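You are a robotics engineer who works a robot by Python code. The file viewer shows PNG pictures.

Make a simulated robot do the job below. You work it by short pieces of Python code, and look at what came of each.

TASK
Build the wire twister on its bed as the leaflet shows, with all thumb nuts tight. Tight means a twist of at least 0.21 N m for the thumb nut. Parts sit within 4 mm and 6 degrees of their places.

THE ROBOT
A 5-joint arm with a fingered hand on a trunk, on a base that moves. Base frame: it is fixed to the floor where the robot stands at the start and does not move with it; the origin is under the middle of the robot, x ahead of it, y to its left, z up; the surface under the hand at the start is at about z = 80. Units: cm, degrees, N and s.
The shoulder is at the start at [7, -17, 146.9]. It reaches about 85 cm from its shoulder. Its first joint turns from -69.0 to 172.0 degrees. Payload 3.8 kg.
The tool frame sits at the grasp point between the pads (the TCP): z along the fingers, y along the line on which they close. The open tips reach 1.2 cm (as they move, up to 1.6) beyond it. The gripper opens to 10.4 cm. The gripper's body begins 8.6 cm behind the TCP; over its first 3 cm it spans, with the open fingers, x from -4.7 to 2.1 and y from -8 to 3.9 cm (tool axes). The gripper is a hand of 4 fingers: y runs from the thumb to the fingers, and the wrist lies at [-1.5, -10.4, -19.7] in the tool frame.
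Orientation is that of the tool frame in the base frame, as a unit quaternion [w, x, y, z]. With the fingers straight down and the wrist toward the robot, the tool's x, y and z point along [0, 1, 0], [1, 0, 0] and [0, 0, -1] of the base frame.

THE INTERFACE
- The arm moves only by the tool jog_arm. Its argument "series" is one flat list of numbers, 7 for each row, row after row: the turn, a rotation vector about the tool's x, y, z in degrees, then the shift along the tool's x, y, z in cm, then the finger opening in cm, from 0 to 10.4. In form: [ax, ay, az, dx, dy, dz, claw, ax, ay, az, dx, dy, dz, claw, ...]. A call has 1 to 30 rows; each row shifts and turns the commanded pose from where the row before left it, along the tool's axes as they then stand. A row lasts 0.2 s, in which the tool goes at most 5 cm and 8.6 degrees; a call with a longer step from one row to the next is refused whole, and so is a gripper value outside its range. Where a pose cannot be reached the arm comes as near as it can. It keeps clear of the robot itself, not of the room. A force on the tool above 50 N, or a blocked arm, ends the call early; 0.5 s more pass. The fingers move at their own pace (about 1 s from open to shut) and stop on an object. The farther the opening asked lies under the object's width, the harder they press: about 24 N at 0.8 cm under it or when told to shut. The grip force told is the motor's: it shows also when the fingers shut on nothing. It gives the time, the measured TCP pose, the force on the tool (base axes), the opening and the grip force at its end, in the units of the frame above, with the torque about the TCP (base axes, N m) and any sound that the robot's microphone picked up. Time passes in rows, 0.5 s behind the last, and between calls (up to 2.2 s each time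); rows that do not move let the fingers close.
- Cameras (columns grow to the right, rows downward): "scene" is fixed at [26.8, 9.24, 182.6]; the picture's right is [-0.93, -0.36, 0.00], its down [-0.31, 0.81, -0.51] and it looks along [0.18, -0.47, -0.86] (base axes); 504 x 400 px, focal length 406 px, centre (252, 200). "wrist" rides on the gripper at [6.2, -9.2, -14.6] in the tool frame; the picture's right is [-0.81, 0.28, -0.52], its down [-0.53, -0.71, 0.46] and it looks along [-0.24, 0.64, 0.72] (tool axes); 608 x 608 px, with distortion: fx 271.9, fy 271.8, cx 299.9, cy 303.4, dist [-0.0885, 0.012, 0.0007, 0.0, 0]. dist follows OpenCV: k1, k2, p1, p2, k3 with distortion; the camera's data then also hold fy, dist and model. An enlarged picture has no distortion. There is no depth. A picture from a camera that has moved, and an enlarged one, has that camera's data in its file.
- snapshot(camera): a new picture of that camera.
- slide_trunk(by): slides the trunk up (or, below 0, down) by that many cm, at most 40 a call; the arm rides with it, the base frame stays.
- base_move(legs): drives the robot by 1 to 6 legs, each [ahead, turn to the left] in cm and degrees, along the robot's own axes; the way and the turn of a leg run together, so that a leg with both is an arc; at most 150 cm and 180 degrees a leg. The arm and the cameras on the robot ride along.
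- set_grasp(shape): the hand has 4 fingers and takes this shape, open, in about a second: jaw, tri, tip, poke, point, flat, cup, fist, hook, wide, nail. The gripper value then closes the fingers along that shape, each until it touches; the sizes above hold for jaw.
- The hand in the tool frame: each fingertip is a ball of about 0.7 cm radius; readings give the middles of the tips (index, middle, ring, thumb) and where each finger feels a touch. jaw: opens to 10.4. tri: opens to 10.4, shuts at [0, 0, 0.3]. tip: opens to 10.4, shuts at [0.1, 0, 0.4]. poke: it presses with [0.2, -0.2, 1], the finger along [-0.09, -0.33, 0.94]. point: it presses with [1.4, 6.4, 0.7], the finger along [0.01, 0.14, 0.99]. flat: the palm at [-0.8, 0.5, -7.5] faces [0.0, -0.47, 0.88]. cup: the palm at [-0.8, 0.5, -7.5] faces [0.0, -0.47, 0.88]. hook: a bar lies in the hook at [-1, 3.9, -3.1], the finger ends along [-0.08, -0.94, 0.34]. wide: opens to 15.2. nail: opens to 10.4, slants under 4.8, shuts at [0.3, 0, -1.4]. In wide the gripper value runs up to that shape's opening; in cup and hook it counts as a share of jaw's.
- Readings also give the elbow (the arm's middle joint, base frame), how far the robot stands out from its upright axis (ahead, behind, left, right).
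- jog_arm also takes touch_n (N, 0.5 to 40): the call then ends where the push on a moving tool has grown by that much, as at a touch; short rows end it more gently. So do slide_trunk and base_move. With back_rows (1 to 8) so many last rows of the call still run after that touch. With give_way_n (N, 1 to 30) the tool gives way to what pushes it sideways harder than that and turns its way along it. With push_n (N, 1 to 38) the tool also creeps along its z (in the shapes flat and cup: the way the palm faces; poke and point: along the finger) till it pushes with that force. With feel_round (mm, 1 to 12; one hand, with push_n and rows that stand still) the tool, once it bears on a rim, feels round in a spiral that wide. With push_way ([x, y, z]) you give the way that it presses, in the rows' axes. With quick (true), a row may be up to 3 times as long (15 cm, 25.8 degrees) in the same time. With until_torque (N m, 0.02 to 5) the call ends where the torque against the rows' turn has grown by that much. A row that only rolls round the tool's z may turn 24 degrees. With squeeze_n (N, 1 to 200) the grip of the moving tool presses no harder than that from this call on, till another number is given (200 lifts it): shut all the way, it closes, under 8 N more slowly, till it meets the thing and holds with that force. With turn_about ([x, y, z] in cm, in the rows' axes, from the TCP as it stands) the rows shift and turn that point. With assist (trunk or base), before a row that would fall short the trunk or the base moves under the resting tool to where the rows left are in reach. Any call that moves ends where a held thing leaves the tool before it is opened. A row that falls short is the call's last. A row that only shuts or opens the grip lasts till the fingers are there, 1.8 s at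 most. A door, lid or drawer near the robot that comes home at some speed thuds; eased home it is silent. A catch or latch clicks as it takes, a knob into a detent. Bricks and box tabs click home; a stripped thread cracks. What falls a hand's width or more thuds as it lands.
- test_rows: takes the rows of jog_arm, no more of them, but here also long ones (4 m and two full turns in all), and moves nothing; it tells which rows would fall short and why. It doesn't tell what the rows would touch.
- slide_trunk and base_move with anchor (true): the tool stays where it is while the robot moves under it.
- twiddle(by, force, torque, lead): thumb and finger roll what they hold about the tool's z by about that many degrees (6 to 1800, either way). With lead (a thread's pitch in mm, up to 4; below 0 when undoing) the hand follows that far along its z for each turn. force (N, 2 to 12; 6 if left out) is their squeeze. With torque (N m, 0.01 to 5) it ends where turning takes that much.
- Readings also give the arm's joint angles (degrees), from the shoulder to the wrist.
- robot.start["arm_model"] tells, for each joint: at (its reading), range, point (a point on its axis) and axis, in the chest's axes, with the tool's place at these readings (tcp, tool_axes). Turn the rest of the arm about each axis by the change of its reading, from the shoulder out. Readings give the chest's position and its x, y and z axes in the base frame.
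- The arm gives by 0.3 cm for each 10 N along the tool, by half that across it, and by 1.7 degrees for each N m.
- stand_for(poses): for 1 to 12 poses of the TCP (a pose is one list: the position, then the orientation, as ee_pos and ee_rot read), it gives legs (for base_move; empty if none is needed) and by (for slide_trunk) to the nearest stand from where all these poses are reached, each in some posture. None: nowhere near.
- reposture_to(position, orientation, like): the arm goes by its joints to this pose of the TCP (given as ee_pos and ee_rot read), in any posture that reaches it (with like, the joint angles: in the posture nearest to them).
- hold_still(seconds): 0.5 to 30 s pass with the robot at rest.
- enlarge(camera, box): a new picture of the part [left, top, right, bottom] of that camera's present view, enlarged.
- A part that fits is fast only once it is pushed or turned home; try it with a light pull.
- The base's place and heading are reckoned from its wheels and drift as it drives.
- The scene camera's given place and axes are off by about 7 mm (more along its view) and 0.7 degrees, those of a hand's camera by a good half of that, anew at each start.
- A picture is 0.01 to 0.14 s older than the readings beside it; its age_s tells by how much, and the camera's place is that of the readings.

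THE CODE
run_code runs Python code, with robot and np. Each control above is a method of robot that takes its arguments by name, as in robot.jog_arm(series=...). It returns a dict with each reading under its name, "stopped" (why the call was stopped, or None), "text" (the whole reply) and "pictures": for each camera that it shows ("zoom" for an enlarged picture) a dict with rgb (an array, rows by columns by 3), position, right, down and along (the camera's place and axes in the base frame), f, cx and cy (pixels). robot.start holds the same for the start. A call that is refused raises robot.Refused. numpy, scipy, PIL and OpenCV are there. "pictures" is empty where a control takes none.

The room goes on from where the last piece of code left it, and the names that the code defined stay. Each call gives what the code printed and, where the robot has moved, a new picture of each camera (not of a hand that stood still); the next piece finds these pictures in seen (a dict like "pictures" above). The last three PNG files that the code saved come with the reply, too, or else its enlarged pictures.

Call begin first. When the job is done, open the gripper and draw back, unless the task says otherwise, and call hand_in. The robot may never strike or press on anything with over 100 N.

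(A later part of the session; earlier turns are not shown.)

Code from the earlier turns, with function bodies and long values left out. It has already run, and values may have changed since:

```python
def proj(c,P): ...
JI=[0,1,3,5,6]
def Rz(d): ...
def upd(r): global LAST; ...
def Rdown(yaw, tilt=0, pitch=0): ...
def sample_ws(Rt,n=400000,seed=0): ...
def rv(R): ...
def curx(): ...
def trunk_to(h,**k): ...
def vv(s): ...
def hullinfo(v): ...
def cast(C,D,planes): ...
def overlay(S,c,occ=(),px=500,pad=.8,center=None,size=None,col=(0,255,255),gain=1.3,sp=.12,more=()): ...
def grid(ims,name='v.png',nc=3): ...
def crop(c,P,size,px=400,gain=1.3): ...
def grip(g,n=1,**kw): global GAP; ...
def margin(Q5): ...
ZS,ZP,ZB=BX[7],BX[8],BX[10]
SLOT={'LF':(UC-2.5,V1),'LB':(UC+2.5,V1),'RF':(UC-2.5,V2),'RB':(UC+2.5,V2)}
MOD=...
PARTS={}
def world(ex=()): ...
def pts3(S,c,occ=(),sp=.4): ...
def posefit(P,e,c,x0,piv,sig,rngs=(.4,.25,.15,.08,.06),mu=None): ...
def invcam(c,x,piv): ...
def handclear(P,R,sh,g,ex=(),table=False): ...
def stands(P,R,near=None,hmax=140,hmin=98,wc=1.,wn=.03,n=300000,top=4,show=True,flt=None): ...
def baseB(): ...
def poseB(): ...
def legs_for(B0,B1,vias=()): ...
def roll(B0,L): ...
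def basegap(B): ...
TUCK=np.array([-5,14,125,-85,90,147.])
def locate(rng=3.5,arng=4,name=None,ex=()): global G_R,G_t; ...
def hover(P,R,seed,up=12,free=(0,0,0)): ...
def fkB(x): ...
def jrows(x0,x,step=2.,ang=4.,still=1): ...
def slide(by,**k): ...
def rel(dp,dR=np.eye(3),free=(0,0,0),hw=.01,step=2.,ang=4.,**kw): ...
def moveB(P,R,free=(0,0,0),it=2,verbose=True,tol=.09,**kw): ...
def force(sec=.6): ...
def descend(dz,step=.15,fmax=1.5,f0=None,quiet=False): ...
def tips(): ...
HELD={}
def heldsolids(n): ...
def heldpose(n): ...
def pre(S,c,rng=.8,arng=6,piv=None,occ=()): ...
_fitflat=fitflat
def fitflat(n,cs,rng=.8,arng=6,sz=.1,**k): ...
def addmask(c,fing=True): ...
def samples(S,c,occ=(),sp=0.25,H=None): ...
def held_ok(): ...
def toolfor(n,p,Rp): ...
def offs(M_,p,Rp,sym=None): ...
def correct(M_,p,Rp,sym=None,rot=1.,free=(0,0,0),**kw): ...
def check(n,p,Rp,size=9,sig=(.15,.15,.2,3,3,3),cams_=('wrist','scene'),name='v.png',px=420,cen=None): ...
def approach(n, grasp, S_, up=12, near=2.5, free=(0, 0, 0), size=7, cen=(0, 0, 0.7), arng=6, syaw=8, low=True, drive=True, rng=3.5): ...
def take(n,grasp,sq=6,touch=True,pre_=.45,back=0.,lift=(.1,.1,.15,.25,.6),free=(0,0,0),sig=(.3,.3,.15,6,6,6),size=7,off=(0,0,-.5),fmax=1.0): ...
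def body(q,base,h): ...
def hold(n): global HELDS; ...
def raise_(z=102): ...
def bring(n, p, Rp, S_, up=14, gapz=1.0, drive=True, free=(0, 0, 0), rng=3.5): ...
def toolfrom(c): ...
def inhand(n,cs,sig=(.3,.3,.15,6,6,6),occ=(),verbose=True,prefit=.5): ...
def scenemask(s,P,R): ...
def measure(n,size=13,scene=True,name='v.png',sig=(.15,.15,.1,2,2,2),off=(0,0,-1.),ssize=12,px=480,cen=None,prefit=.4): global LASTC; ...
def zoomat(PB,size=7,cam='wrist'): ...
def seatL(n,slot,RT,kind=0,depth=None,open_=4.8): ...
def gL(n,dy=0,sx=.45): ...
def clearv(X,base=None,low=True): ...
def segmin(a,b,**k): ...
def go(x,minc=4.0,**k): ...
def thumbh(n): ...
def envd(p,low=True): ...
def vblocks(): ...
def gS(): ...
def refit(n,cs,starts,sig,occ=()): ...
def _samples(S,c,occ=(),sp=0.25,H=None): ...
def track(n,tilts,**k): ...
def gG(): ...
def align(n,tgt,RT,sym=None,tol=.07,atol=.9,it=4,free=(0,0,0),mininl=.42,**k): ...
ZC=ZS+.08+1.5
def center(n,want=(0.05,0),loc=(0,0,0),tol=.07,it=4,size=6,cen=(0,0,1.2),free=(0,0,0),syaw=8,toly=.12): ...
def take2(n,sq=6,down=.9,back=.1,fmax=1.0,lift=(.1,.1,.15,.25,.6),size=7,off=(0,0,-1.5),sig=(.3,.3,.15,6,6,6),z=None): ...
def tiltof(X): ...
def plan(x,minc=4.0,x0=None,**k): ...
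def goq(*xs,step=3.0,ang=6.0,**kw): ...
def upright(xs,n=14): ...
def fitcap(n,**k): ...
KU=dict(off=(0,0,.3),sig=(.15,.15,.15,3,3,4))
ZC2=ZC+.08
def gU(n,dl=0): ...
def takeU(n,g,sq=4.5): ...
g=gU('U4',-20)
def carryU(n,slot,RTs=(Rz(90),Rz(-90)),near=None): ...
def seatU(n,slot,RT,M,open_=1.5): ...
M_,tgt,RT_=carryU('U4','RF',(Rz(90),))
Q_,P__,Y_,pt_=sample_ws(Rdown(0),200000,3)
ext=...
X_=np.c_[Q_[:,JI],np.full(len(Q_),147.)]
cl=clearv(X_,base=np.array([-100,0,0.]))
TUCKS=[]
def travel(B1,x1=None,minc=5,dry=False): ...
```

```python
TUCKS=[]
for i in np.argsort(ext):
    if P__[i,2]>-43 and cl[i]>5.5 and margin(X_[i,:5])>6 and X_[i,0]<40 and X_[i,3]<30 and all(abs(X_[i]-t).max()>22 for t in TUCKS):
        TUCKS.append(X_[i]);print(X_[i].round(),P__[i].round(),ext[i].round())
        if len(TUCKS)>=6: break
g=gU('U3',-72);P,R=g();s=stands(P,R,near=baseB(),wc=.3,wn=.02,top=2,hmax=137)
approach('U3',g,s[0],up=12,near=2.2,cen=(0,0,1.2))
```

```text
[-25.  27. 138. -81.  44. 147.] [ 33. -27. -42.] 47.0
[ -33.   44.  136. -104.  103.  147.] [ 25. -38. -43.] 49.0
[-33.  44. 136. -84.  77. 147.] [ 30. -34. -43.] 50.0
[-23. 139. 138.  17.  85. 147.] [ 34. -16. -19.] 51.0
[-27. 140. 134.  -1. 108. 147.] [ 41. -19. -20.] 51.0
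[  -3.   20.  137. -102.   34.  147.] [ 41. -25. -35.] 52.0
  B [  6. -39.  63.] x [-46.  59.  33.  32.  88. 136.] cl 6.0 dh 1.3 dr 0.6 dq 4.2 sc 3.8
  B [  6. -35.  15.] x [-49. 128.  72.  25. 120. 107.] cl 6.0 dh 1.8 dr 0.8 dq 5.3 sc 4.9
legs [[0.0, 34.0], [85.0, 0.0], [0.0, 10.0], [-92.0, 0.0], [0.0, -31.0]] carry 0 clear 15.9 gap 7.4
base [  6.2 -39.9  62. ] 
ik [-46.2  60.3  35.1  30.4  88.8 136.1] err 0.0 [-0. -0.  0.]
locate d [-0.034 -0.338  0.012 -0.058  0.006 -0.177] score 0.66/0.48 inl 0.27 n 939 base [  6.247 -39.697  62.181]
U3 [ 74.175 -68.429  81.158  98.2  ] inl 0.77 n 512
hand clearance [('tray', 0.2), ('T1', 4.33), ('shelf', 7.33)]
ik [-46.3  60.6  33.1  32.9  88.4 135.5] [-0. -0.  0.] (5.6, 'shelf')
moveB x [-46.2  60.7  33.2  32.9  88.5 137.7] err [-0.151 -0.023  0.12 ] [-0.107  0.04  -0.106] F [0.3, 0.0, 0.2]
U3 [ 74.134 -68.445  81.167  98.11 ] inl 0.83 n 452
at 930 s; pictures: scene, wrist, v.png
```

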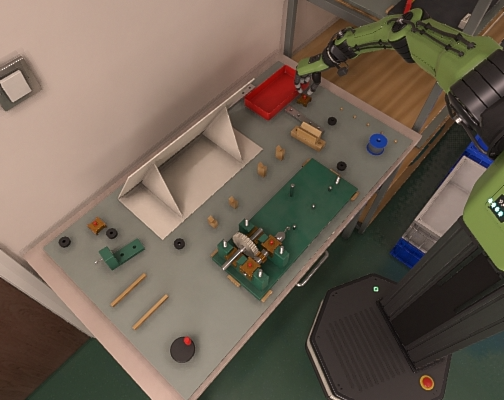

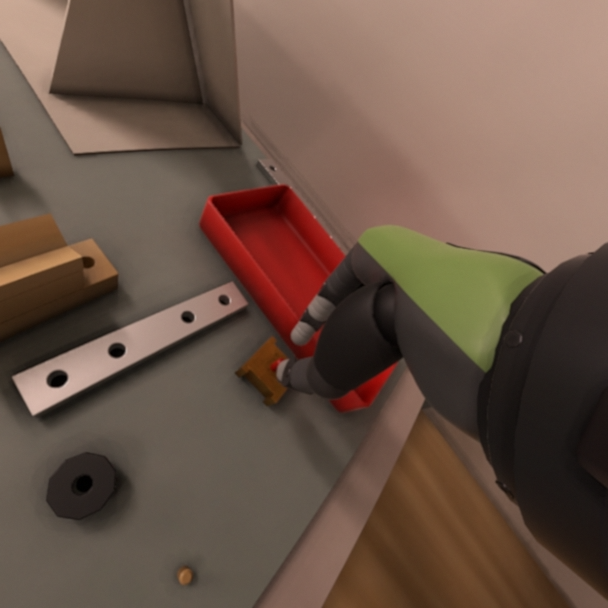

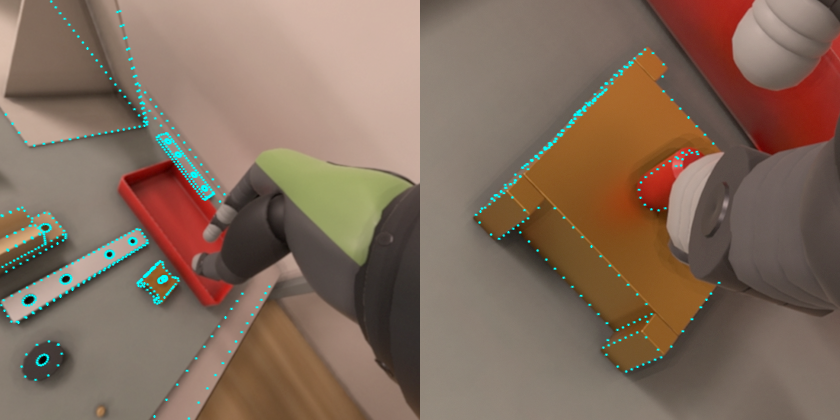

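```python
def takeU(n,g,sq=4.5):
    grip(1.25,3);slide(g()[0][2]+.45-poseB()[0][2]);t=center(n,want=(.08,-.08),tol=.06,it=5)
    f0=force(1);descend(t[2]-2.81,.12,1.0,f0);print(tips());take2(n,sq=sq,down=0,back=.11 if len(tips())>1 else 0)
takeU('U3',g)
```

```text
in tool [ 0.03 -0.07  3.54] inl 0.68
84.46:(0.1 -0.2 -0.7) 84.41:(0.4 -0.2 -0.7) 84.21:(-0.3 0.2 -0.0) 84.24:(-0.1 -0.2 -0.4) 84.03:(0.1 -0.5 -0.0) 84.01:(0.0 -0.2 3.1)
['fingertips: [[0.0, 1.35, 0.37], [-1.0, -0.26, -4.62], [-2.48, -0.69, -5.59], [0.01, -1.46, 0.32]]', 'touch: [-, -, -, [-0.14, -1.69, 1.18]]']
closed 0.49 4.2 ['fingertips: [[0.14, 1.2, 0.48], [-0.7, -0.31, -5.43], [-2.5, -0.61, -6.26], [-0.01, -1.15, 0.26]]', 'touch: [[0.41, 1.35, 1.28], -, -, [0.11, -0.93, 0.55]]'] [ 1.264  0.349 -0.82 ]
lifted 0.56 [ 0.495  0.448 -4.73 ] ['fingertips: [[0.15, 0.79, 0.44], [-0.79, -0.34, -5.56], [-2.49, -0.5, -6.42], [0.14, -0.95, 0.21]]', 'touch: [[0.11, 0.17, 0.4], -, -, [0.05, -0.34, 0.29]]']
inhand [ 0.02 -0.16  2.96] d [ 0.13  0.01  0.11  4.15 -4.83 -4.8 ] inl 0.70 n 515
tilt [-6.177  1.56   4.879]
at 948 s; pictures: scene, wrist, v.png
```

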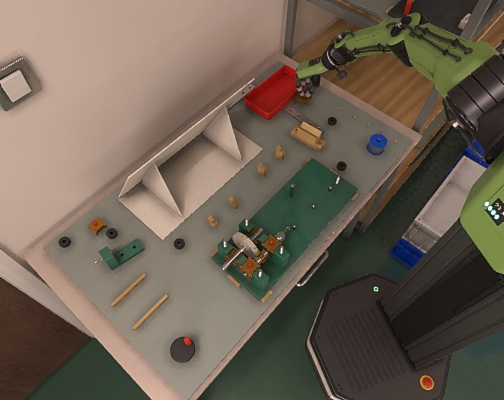

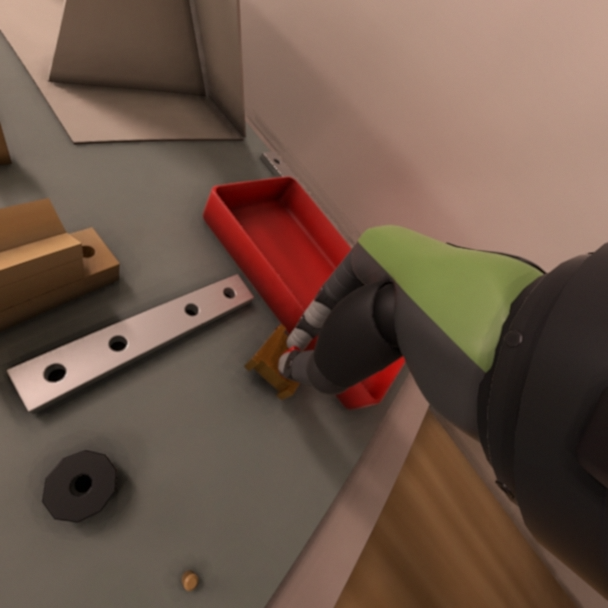

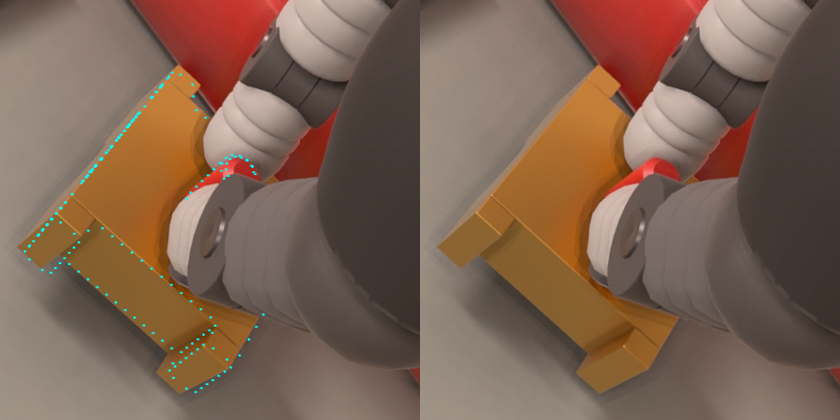

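```python
Pn,Rn=poseB();c=zoomat(Pn+[0,0,-1.5],7);S=refit('U3',[c],[(a,b,d) for a in (-3,3) for b in (-4,4) for d in (-5,0,5)],(.3,.3,.2,5,5,5));print(np.degrees(rv(heldpose('U3')[1]@PARTS['U3']['R'].T)));i0=overlay(S,c,px=400,sp=.2)
force(4);c=zoomat(Pn+[0,0,-1.5],7);S=inhand('U3',[c],prefit=0);print(tips());grid([i0,overlay(S,c,px=400,sp=.2)])
```

```text
refit [ 0.06 -0.18  3.06] inl 0.77
[-4.487  3.777  4.545]
inhand [-0.05 -0.08  3.13] d [-0.11  0.1   0.07 -0.75 -2.32 -2.2 ] inl 0.64 n 384
['fingertips: [[0.15, 0.79, 0.44], [-0.79, -0.34, -5.56], [-2.49, -0.5, -6.42], [0.14, -0.96, 0.3]]', 'touch: [[0.1, 0.33, 0.4], -, -, [0.11, -0.36, 0.27]]']
at 952 s; pictures: scene, wrist, v.png
```

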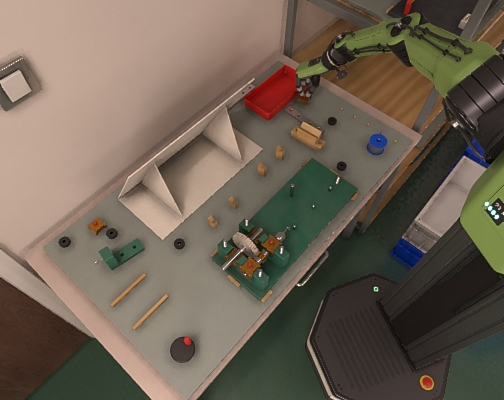

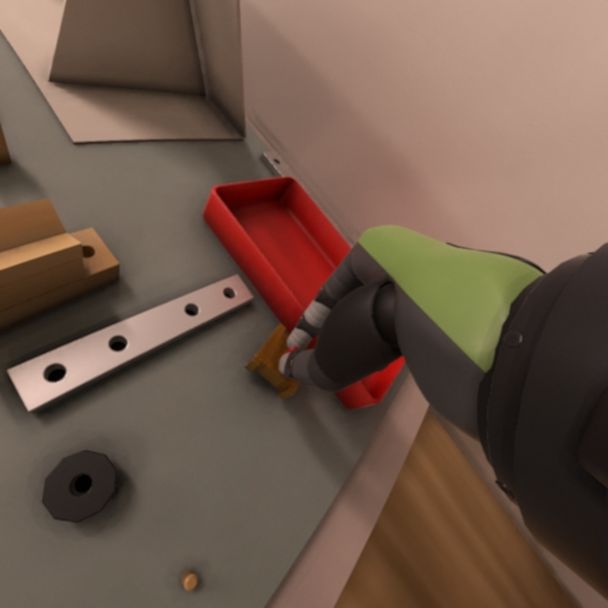

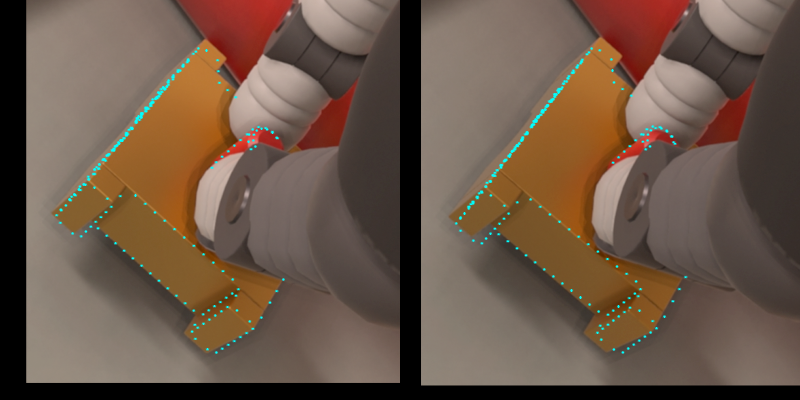

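```python
def _samples(S,c,occ=(),sp=0.25,H=None):
    C=np.array(c['position']);H=H or [None if isinstance(s,tuple) else hullinfo(s) for s in list(S)+list(occ)]
    ia=[];ib=[];tt=[];lp=[];off=0
    for s,h in zip(S,H):
        v=vv(s)
        if h is None: es=[(i,(i+1)%len(v)) for i in range(len(v) if s[0]=='loop' else len(v)-1)]
        else:
            eq,E,_=h;f1=(eq[E[:,2],:3]@C+eq[E[:,2],3])>0;f2=(eq[E[:,3],:3]@C+eq[E[:,3],3])>0
            sharp=np.einsum('ni,ni->n',eq[E[:,2],:3],eq[E[:,3],:3])<0.87;es=E[(f1!=f2)|(sharp&f1&f2)][:,:2]
        for a,b in es:
            L=np.linalg.norm(v[a]-v[b]);n=max(1,int(min(L/sp,(25 if L<16 else 10)+L/sp/4)))
            if L<0.04: continue
            ia+=[a+off]*n;ib+=[b+off]*n;tt+=list((np.arange(n)+.5)/n);lp+=[h is None]*n
        off+=len(v)
    Vv=np.vstack([vv(s) for s in S]);ia=np.array(ia,int);ib=np.array(ib,int);tt=np.array(tt)[:,None];lp=np.array(lp,bool)
    P=Vv[ia]*(1-tt)+Vv[ib]*tt;Hh,Ww=c['rgb'].shape[:2]
    with np.errstate(all='ignore'): p=proj(c,P)
    k=((P-C)@c['along']>1)&(p[:,0]>6)&(p[:,0]<Ww-6)&(p[:,1]>6)&(p[:,1]<Hh-6);ia,ib,tt,lp,P,p=ia[k],ib[k],tt[k],lp[k],P[k],p[k]
    D=P-C;dist=np.linalg.norm(D,axis=1);e=Vv[ib]-Vv[ia];e/=np.linalg.norm(e,axis=1)[:,None]
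    n3=np.cross(D/dist[:,None],e);ln=np.linalg.norm(n3,axis=1);n3/=np.maximum(ln,1e-9)[:,None];pls=[None if h is None else h[2] for h in H];hit=[];hp=[]
    with np.errstate(invalid='ignore'):
        for sg in (1,-1):
            d=D+sg*0.012*n3;d/=np.linalg.norm(d,axis=1)[:,None];hit.append(cast(C,d,pls));hp.append(d*np.minimum(hit[-1][0],1e4)[:,None])
        vis=(np.maximum(hit[0][0],hit[1][0])>dist-0.1)&(np.minimum(hit[0][0],hit[1][0])>dist-0.8)
        real=(np.einsum('ni,ni->n',hit[0][1],hit[1][1])<0.88)|(abs(np.einsum('ni,ni->n',hit[0][1],hp[0]-hp[1]))>0.08)
    ok=vis&(real|lp)&(ln>0.25)
    p2=proj(c,P+0.02*e)-p if len(P) else p;p2=p2/np.maximum(np.linalg.norm(p2,axis=1),1e-9)[:,None];nn=np.stack([-p2[:,1],p2[:,0]],1)
    if c.get('mask') is not None: ok[ok]&=~c['mask'][p[ok,1].astype(int),p[ok,0].astype(int)]
    ppc=c['f']/(D@c['along']);i=np.where(ok)[0]
    if len(i):
        cell=max(sp*.7*np.median(ppc[i]),1.5);key=np.c_[(p[i]/cell).astype(int),(np.round(np.arctan2(nn[i,1],nn[i,0])/np.pi*4).astype(int))%4];i=i[np.sort(np.unique(key,axis=0,return_index=True)[1])]
    return dict(ia=ia[i],ib=ib[i],t=tt[i],p=p[i],n=nn[i],ppc=ppc[i])
HELD['U3']=(np.array([.1,-.17,2.9]),Rn.T@PARTS['U3']['R'])
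S=refit('U3',[c],[(a,b,d) for a in (0,4) for b in (-5,0,5) for d in (-6,0,6)],(.3,.3,.2,5,5,5));S=inhand('U3',[c],prefit=0);print(np.degrees(rv(heldpose('U3')[1]@PARTS['U3']['R'].T)));grid([overlay(S,c,px=400,sp=.2)])
```

```text
refit [ 0.18 -0.14  2.91] inl 0.88
inhand [ 0.18 -0.14  2.93] d [-0.    0.01  0.02  0.08  0.18 -0.12] inl 0.85 n 263
[-0.15   2.103  6.377]
at 952 s; pictures: v.png
```

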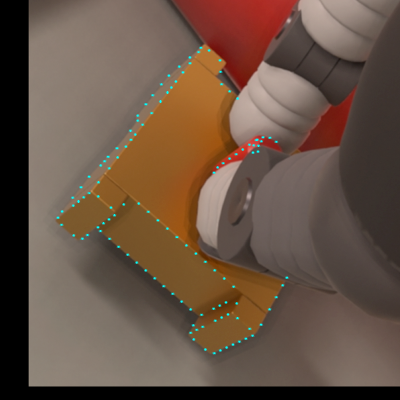

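```python
import inspect
def travel(B1,x1=None,minc=5,dry=False):
    B0=baseB();opts=[];x0=curx();cands=[]
    for vias in ([],[(0,52)],[(2,62)],[(-10,-30)],[(-5,-20)],[(B0[0]-12,B0[1]+14)],[(B1[0]-12,B1[1]+14)]):
        L=legs_for(B0,B1,vias);path=roll(B0,L);bg=basegap(path).min()
        if bg<min(2.5,basegap(path[[0,-1]]).min()-.3) or len(L)>6: continue
        cands.append((sum(abs(a)+.4*abs(t) for a,t in L),L,path,bg))
    tk=sorted(TUCKS,key=lambda t:np.linalg.norm((t-x0)[:5])+(np.linalg.norm((t-x1)[:5]) if x1 is not None else 0))
    for cost,L,path,bg in sorted(cands,key=lambda a:a[0]):
        for k,x in enumerate([x0]+([x1] if x1 is not None else [])+tk+[TUCK]):
            c=min(clearv(np.r_[x[:5],147],base=b_)[0] for b_ in path)
            if c>=minc: opts.append((cost+(0 if k<2 else 30 if k<8 else 80),L,k,x,c,bg));break
    if not opts: raise Exception('no base path')
    _,L,k,x,c,bg=min(opts,key=lambda a:a[0]);print('legs',np.round(L,0).tolist(),'carry',k,'clear %.1f gap %.1f'%(c,bg))
    if dry: return
    if curx()[5]<146.5: trunk_to(147)
    if k: go(np.r_[x[:5],147])
    r=upd(robot.base_move(legs=L));print('base',baseB().round(1),r['stopped'] or '')
    if r['stopped']: raise Exception('base stopped: '+r['text'])
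    return r
M_,tgt,RT_=carryU('U3','RB',(Rz(90),))
Pt,Rt=toolfor('U3',[*SLOT['RB'],ZC2],RT_);print(handclear(Pt,Rt,'tip',1.2))
if np.linalg.norm((tgt-M_[0])[:2])<.12 and inhand.inl>.5: seatU('U3','RB',RT_,M_,open_=1.25)
```

```text
raised to [ 74.6 -68.5 101. ]
  B [ 6. 22. -7.] x [-44. 125. 111.  -7. 110. 122.] cl 14.7 dh 1.1 dr 0.3 dq 4.6 sc 5.1
legs [[0.0, 28.0], [62.0, 0.0], [0.0, -97.0]] carry 1 clear 11.4 gap 3.5
upright path: tilt 14 clear 3.7
base [ 6.3 22.9 -5.9] 
gap 0.4 ['touch: [[0.03, 0.15, 0.41], -, -, [0.09, -0.5, 0.27]]']
ik [-45.5 120.9 109.2  -6.3 106.9 124.1] err 0.0 [-0.  0. -0.]
gap 0.35 ['touch: [[0.19, 0.19, 0.42], -, -, [0.14, -0.46, 0.27]]']
locate d [ 0.194  0.701  0.022 -0.041  0.034  0.107] score 0.68/0.41 inl 0.31 n 2588 base [ 6.042 22.18  -5.923]
cam [ 0.08 -0.13  0.   -0.03  0.06 -0.05] inl 0.70 | inhand [ 0.18 -0.15  2.93] d [ 0.   -0.01  0.   -0.   -0.   -0.  ] inl 0.37 n 540
refit [ 0.19 -0.17  2.99] inl 0.77
cam [ 0.08 -0.13  0.   -0.03  0.06 -0.06] inl 0.69 | inhand [ 0.19 -0.17  2.99] d [ 0.   -0.    0.    0.06 -0.01  0.05] inl 0.76 n 534
   part at [ 50.831 -18.175  98.792] need dp [ 0.252  0.682 -5.925] drot [-0.044  0.779 -1.552]
cam [ 0.08  0.03  0.04 -0.07  0.01 -0.01] inl 0.68 | inhand [ 0.2  -0.14  3.03] d [ 0.01  0.03  0.05 -0.24  0.22 -0.32] inl 0.69 n 510
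   part at [ 51.067 -17.48   90.221] need dp [ 0.017 -0.012 -0.354] drot [-0.378  0.157 -0.297]
[('bed', 0.17), ('U4', 1.57), ('gear', 1.66)]
93.01:(-0.3 -0.2 0.2) 92.77:(-0.2 -0.5 -0.1) 92.68:(-0.1 -0.2 -0.2) 92.41:(-0.4 -0.4 0.2) 92.27:(0.0 -0.1 0.2) 92.11:(0.0 -0.2 0.3) 91.86:(0.3 -0.2 -0.2) 91.62:(-0.3 -0.3 0.1) 91.34:(0.1 0.1 0.2) 91.27:(-0.0 -0.3 0.5) 90.97:(0.1 0.1 -0.1) 90.85:(0.3 0.1 0.5) 90.70:(-0.6 -0.5 2.8)
['touch: [[0.08, 0.16, 0.22], -, -, [0.08, -0.56, 0.33]]']
cam [ 0.03 -0.01  0.1  -0.05  0.04 -0.02] inl 0.70 | inhand [ 0.13 -0.2   2.87] d [-0.06 -0.06 -0.16 -0.26 -0.64 -0.12] inl 0.79 n 407
   part at [ 51.128 -17.55   87.725] need dp [-0.044  0.057 -0.007] drot [ 0.225  0.552 -0.322]
U3 off its place by [ 0.05 -0.07 -0.01 -0.42 -0.71  0.09] inl 0.80 n 575
at 999 s; pictures: scene, wrist, v.png
```

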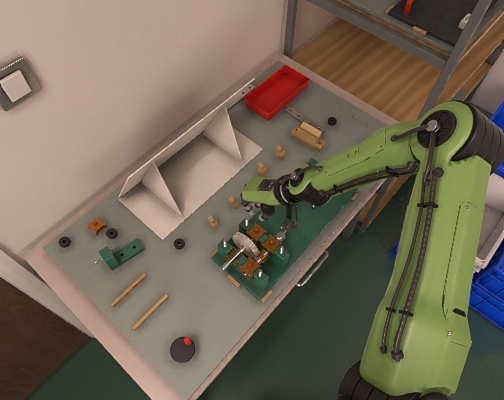

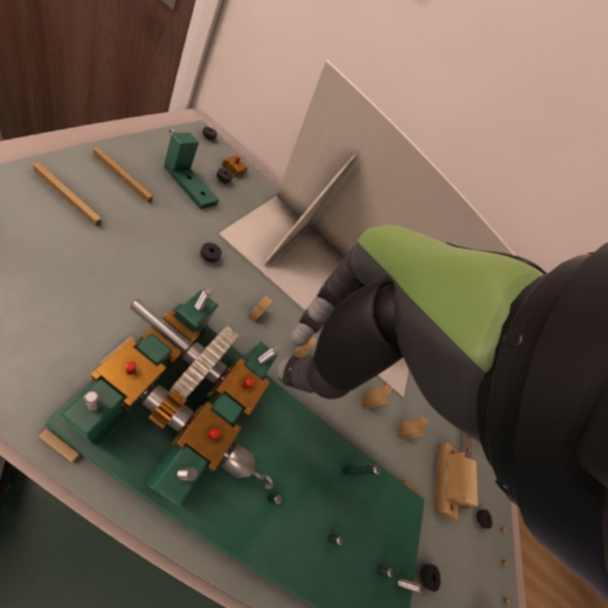

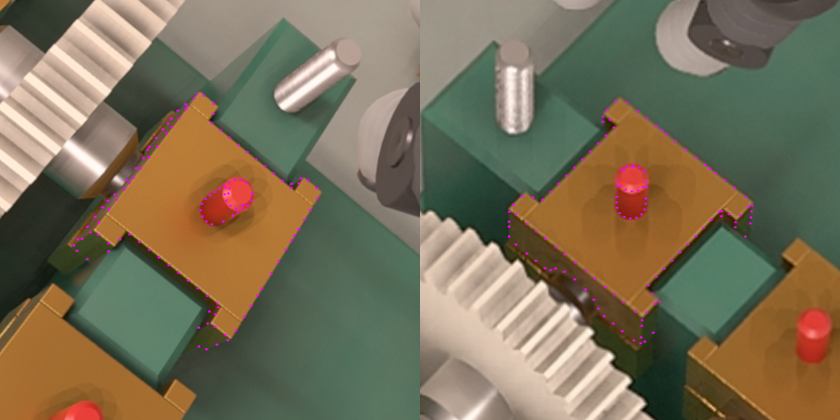

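```python
g=gU('U2',-122);P,R=g();s=stands(P,R,near=baseB(),wc=.3,wn=.02,top=2,hmax=136)
grip(1.6,3);approach('U2',g,s[0],up=13,near=2.2,cen=(0,0,1.2))
```

```text
B [ 7. 22. 39.] x [ 36.  37.  37. -55.  53. 131.] cl 8.1 dh 2.0 dr 1.6 dq 6.7 sc 2.7
  B [ 6.  5. 58.] x [ 35.  42.  30. -57.  67. 132.] cl 6.8 dh 1.9 dr 1.0 dq 5.8 sc 4.1
legs [[0.0, -28.0], [1.0, 0.0], [0.0, 73.0]] carry 0 clear 9.3 gap 2.5
base [ 7.2 21.4 38.3] 
ik [ 36.3  36.4  38.6 -56.4  52.5 130.6] err 0.0 [ 0.  0. -0.]
locate d [ 0.057  0.188  0.064 -0.056  0.05  -0.008] score 0.69/0.37 inl 0.37 n 603 base [ 7.126 21.172 38.271]
U2 [87.417  7.626 81.216 90.622] inl 0.80 n 286
hand clearance [('N4', 1.85), ('leaf', 5.05), ('wall', 5.14)]
ik [ 36.3  36.3  39.4 -57.2  52.5 130.3] [ 0.  0. -0.] (5.4, 'leaf')
moveB x [ 36.3  36.2  38.6 -56.3  52.6 132.9] err [-0.005  0.025 -0.02 ] [-0.161  0.012  0.181] F [0.4, -0.3, -0.1]
U2 [87.435  7.606 81.268 90.257] inl 0.84 n 240
at 1022 s; pictures: scene, wrist, v.png
```

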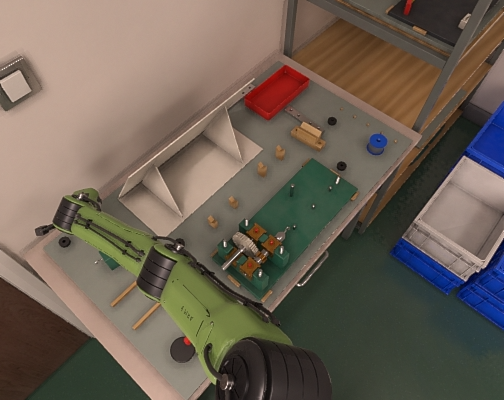

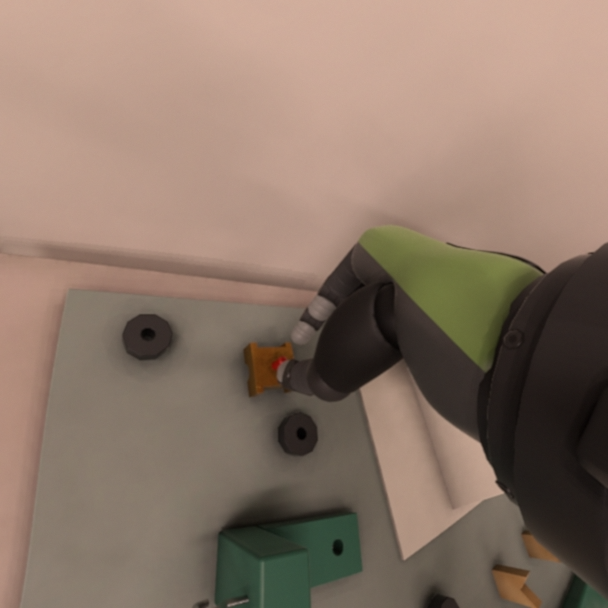

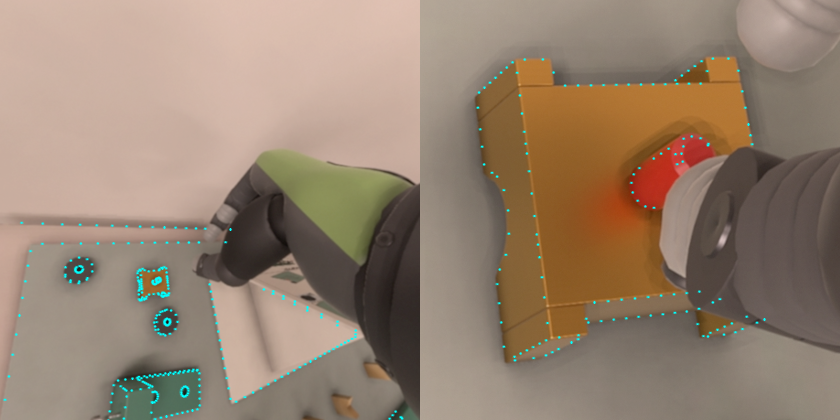

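```python
def takeU(n,g,sq=4.5):
    grip(1.25,3);slide(g()[0][2]+.45-poseB()[0][2]);t=center(n,want=(.1,-.08),tol=.06,it=5)
    f0=force(1);descend(t[2]-2.84,.1,.9,f0);print(tips());take2(n,sq=sq,down=0,back=.13 if len(tips())>1 else 0)
takeU('U2',g)
```

```text
in tool [ 0.08 -0.09  3.29] inl 0.79
84.38:(-0.1 0.1 -0.2) 84.37:(-0.0 -0.4 -0.1) 84.27:(-0.2 0.1 0.2) 84.11:(-0.2 -0.3 -0.2) 84.10:(-0.2 -0.7 0.3)
['fingertips: [[0.07, 1.34, 0.41], [-0.91, -0.35, -4.73], [-2.47, -0.73, -5.53], [0.05, -1.52, 0.22]]']
closed 0.27 3.0 ['fingertips: [[0.13, 0.86, 0.4], [-0.86, -0.34, -5.33], [-2.54, -0.59, -6.14], [0.02, -0.95, 0.28]]', 'touch: [[0.0, 0.48, 0.51], -, -, [-0.11, -0.32, 0.37]]'] [-0.494 -0.555 -0.47 ]
lifted 0.16 [-0.173 -0.181 -1.55 ] ['fingertips: [[0.1, 0.81, 0.43], [-0.93, -0.24, -5.62], [-2.56, -0.51, -6.3], [0.07, -0.79, 0.28]]', 'touch: [[0.05, 0.38, 0.46], -, -, [0.02, -0.32, 0.36]]']
inhand [ 0.09 -0.07  2.89] d [ 0.   -0.02  0.05  3.87  1.55  7.17] inl 0.84 n 242
tilt [ 3.258  2.595 -7.312]
at 1039 s; pictures: scene, wrist, v.png
```

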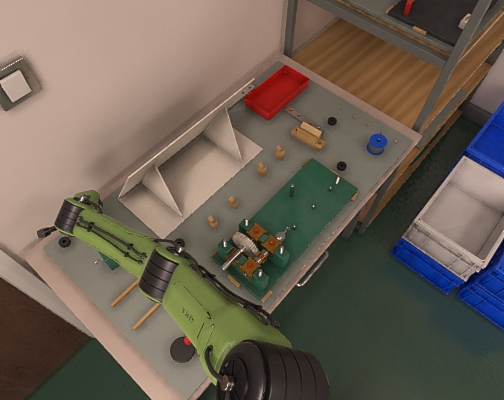

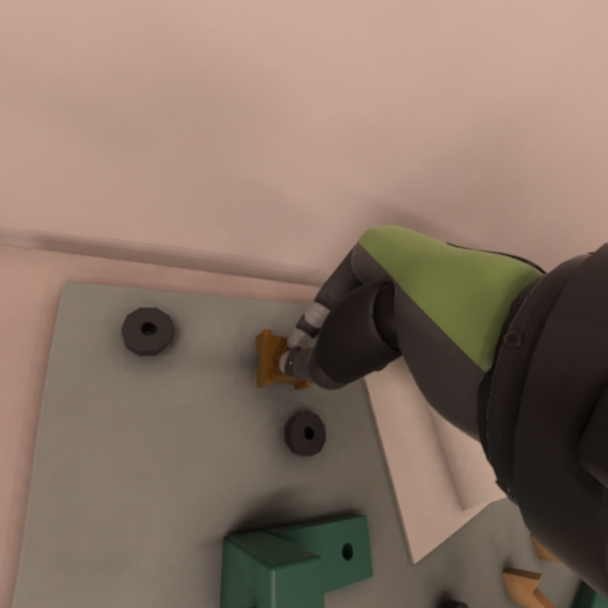

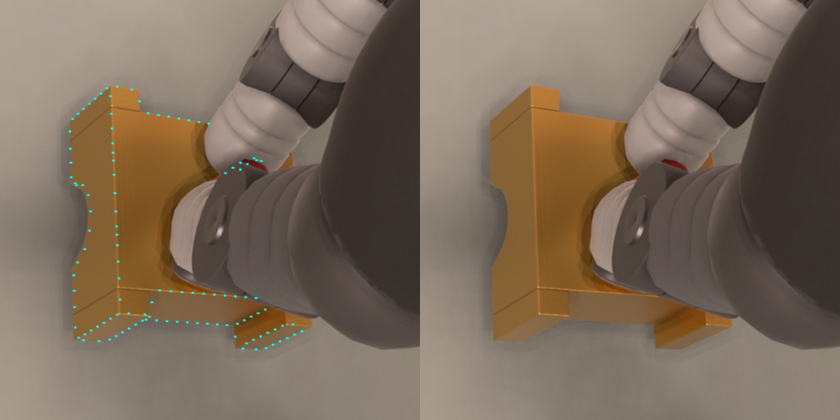

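```python
M_,tgt,RT_=carryU('U2','LB',(Rz(90),))
Pt,Rt=toolfor('U2',[*SLOT['LB'],ZC2],RT_);print(handclear(Pt,Rt,'tip',1.2))
if np.linalg.norm((tgt-M_[0])[:2])<.12 and inhand.inl>.5: seatU('U2','LB',RT_,M_,open_=1.25)
```

```text
raised to [ 87.5   7.6 100.9]
  B [ 26.  55. -15.] x [-50.  94.  89.  -6. 100. 134.] cl 14.4 dh 0.8 dr 0.0 dq 4.3 sc 5.1
legs [[0.0, 65.0], [32.0, 0.0], [0.0, -98.0], [27.0, 0.0], [0.0, -21.0]] carry 2 clear 11.1 gap 2.5
upright path: tilt 1 clear 3.3
base [ 26.9  55.2 -15.1] 
gap 0.29 ['touch: [[0.01, 0.39, 0.33], -, -, [0.05, -0.3, 0.3]]']
ik [-50.2  92.8  87.3  -4.7  99.  134.5] err 0.0 [ 0.  0. -0.]
upright path: tilt 4 clear 5.9
gap 0.3 ['touch: [[-0.06, 0.52, 0.46], -, -, [0.08, -0.24, 0.32]]']
locate d [ 1.172  0.597 -0.016  0.064  0.067  0.468] score 0.60/0.39 inl 0.33 n 2079 base [ 26.247  54.804 -15.609]
cam [-0.11 -0.06  0.02  0.01  0.04  0.05] inl 0.55 | inhand [ 0.09 -0.07  2.89] d [-0. -0.  0. -0.  0. -0.] inl 0.25 n 240
refit [ 0.09 -0.04  2.96] inl 0.84
cam [-0.11 -0.05  0.04 -0.    0.05  0.05] inl 0.57 | inhand [ 0.1  -0.04  2.96] d [ 0.   -0.    0.   -0.15  0.19 -0.09] inl 0.82 n 224
   part at [49.992 -9.962 98.632] need dp [ 1.092  0.489 -5.765] drot [-2.469  2.068 -7.952]
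cam [-0.16  0.1   0.01  0.    0.07 -0.07] inl 0.59 | inhand [ 0.17 -0.11  2.99] d [ 0.07 -0.06  0.03 -0.7  -0.41  1.06] inl 0.28 n 237
POOR FIT
   part at [51.114 -9.442 92.905] need dp [-0.03  -0.031 -3.038] drot [1.018 0.492 0.923]
[('bed', 0.42), ('U1', 1.5), ('gear', 1.56)]
at 1066 s; pictures: scene, wrist, v.png
```

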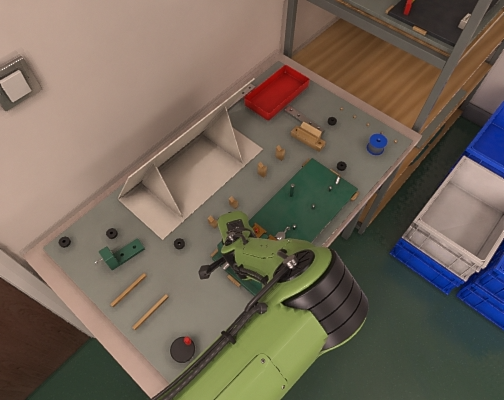

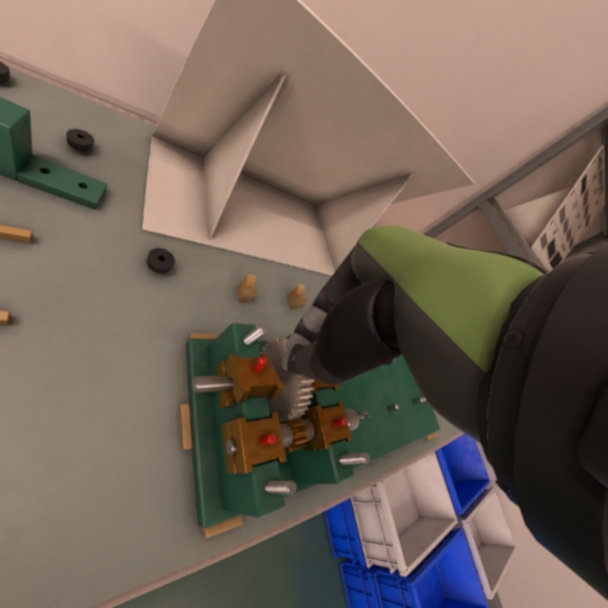

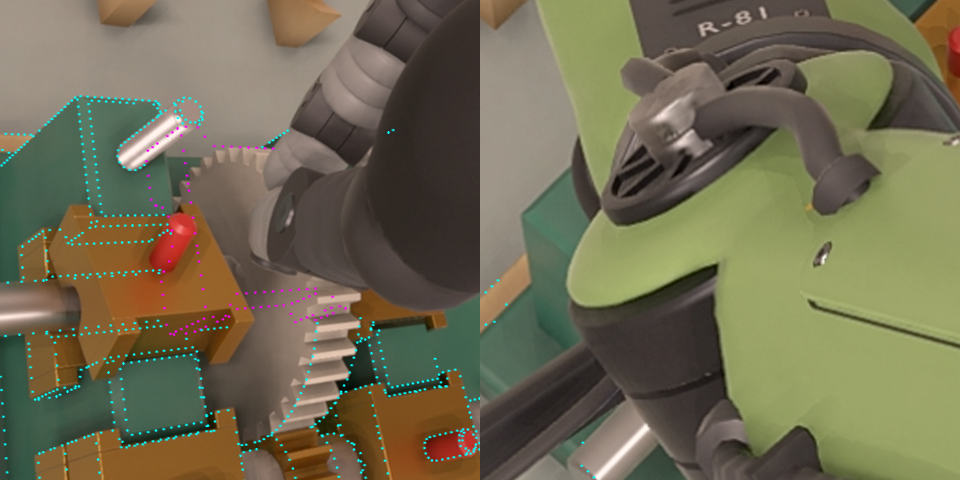

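```python
import inspect
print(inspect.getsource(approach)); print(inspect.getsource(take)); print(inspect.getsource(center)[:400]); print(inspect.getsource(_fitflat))
hold(None)
slide(2.0)
grip(3.0,4,squeeze_n=4.5)
print(poseB(), curx(), baseB())
cenLB=np.array([*SLOT['LB'],ZP+.3])
c=zoomat(cenLB,12)
Wd=world(['U2'])
Pe,e,sm=pts3(Wd,c,sp=.15);x,inl=posefit(Pe,e,c,np.zeros(6),cenLB,[.2,.2,.07,.12,.12,.2],rngs=(.4,.3,.2,.12,.08,.05,.05));c2=invcam(c,x,cenLB);print(x,inl)
grid([crop(c2,cenLB,8,700),overlay(Wd,c2,center=cenLB,size=8,px=700,sp=.2)])
print(MOD[PARTS['U2']['k']])
```

```text
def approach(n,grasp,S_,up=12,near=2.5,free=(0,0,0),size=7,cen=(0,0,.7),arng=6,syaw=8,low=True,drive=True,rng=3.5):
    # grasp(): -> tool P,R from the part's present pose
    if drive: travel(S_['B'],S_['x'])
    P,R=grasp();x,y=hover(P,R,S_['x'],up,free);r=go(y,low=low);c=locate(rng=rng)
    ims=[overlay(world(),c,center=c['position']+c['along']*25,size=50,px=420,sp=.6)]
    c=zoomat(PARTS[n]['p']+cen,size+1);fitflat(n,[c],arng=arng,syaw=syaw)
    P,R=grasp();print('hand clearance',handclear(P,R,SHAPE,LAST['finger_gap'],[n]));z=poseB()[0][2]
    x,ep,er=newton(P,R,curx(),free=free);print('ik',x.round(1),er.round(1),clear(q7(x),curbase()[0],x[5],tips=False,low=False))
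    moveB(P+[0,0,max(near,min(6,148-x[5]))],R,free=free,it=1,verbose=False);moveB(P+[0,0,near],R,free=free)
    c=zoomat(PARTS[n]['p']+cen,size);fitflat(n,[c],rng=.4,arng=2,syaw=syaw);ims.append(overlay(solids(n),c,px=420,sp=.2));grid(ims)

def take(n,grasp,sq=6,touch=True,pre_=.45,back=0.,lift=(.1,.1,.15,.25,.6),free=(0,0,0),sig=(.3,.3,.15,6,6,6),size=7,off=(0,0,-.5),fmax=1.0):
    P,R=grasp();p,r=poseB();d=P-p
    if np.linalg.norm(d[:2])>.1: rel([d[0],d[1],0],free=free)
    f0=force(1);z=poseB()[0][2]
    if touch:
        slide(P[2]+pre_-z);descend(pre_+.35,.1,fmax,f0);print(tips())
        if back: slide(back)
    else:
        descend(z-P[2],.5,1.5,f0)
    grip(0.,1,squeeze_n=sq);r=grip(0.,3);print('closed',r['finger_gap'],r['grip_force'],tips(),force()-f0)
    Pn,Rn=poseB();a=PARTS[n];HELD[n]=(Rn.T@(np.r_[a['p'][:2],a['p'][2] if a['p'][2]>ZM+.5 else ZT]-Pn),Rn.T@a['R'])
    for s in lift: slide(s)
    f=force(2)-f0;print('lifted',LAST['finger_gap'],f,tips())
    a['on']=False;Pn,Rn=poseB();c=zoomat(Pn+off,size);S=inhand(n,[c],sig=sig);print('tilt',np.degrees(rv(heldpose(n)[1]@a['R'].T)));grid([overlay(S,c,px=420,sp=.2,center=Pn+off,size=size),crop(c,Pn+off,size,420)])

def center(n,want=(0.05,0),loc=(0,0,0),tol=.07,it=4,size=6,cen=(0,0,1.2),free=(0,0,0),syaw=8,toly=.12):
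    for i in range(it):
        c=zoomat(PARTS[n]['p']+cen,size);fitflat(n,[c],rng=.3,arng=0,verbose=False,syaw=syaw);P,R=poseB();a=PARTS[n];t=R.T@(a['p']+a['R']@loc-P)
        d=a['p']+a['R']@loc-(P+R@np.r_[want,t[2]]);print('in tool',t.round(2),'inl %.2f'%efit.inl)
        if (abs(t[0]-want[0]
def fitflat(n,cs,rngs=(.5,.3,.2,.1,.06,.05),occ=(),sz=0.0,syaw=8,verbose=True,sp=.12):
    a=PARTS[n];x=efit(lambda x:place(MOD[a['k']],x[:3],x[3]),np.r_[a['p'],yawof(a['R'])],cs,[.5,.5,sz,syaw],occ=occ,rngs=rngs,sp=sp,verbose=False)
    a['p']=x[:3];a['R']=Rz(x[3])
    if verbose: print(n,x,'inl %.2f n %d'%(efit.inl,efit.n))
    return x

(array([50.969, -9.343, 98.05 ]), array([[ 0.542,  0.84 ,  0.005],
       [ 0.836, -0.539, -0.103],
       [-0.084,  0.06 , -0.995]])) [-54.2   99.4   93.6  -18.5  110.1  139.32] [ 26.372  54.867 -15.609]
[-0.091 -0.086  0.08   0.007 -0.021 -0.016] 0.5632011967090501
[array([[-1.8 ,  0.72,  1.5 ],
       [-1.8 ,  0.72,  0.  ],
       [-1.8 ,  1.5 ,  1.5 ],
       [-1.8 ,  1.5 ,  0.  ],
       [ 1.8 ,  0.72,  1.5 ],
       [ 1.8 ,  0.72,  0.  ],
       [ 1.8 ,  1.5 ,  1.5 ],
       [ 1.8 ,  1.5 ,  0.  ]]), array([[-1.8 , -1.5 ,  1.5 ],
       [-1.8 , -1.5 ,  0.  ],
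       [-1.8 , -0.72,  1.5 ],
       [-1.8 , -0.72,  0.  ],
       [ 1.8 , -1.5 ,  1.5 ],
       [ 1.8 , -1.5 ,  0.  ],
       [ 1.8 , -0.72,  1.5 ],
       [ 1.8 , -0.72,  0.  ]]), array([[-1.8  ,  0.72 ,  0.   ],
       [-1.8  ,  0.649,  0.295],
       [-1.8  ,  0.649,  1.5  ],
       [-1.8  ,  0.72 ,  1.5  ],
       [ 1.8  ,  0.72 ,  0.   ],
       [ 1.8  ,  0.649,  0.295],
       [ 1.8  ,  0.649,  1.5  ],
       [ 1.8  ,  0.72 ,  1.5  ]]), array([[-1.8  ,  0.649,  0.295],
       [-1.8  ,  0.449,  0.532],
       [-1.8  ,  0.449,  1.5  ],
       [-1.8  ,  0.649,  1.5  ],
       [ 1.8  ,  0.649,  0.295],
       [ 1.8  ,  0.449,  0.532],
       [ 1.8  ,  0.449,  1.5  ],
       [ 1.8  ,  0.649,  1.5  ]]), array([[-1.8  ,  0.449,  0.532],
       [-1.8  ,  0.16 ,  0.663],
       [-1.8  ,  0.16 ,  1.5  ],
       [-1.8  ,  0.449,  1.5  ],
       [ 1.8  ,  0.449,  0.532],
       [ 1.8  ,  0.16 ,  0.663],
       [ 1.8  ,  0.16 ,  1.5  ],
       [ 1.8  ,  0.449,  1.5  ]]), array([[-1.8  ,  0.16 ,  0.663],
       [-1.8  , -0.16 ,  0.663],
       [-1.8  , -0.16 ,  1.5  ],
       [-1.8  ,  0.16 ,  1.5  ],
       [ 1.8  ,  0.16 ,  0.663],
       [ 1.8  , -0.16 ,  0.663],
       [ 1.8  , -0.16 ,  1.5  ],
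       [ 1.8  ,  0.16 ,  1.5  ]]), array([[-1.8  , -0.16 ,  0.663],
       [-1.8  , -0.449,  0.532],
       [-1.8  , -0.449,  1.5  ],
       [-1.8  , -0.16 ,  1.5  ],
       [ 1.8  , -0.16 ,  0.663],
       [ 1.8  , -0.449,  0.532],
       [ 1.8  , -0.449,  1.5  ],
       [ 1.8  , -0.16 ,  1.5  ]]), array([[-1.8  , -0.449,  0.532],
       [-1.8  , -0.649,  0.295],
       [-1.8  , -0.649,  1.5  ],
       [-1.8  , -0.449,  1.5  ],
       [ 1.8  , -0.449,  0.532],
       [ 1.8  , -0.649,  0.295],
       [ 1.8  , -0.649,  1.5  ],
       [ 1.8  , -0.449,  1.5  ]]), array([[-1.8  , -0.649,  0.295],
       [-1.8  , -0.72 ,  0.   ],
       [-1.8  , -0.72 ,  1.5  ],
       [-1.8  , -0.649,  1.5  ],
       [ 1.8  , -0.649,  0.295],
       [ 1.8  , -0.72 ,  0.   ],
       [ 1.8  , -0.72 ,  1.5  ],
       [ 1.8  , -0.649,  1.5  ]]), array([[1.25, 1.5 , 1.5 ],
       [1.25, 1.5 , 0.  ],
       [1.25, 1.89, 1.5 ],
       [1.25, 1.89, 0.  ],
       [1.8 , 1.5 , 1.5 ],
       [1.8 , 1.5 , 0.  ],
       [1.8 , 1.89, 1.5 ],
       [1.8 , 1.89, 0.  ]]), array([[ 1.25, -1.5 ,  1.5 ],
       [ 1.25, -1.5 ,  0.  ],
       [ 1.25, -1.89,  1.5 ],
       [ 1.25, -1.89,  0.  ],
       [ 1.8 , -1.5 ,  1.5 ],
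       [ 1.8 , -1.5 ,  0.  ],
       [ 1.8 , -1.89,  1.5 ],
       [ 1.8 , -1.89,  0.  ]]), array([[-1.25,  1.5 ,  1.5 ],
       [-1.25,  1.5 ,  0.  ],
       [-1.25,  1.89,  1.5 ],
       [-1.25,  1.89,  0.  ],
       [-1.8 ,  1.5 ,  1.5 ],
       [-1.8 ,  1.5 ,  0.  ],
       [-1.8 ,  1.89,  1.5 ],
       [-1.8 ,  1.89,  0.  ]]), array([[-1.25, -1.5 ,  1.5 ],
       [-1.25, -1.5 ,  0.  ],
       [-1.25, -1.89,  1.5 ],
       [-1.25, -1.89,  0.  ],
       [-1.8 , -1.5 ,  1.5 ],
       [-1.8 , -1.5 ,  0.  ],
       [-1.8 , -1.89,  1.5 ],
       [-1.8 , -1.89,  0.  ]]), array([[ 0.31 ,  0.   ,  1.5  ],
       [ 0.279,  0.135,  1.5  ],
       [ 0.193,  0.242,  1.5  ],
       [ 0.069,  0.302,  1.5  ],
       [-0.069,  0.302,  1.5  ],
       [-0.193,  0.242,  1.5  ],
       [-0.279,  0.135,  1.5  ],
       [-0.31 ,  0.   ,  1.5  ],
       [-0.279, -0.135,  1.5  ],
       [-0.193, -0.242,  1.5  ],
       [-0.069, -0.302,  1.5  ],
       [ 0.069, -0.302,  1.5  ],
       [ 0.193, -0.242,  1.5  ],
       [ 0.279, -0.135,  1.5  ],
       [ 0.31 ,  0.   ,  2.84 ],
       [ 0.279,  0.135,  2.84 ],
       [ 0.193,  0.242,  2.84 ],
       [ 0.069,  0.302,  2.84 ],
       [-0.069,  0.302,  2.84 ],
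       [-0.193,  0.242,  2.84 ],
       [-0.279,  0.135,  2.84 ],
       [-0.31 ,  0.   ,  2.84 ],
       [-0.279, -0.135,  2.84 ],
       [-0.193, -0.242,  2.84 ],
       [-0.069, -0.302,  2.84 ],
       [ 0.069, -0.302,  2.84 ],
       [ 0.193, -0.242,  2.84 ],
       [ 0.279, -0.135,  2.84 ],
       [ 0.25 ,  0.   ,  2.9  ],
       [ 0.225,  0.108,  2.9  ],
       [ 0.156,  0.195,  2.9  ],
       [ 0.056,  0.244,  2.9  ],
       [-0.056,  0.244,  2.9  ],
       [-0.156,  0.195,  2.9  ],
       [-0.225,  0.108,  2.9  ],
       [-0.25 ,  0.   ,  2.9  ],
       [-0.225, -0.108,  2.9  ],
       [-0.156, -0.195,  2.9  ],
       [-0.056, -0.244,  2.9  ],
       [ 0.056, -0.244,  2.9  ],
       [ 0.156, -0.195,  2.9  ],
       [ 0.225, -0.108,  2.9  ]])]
at 1069 s; pictures: scene, wrist, v.png
```

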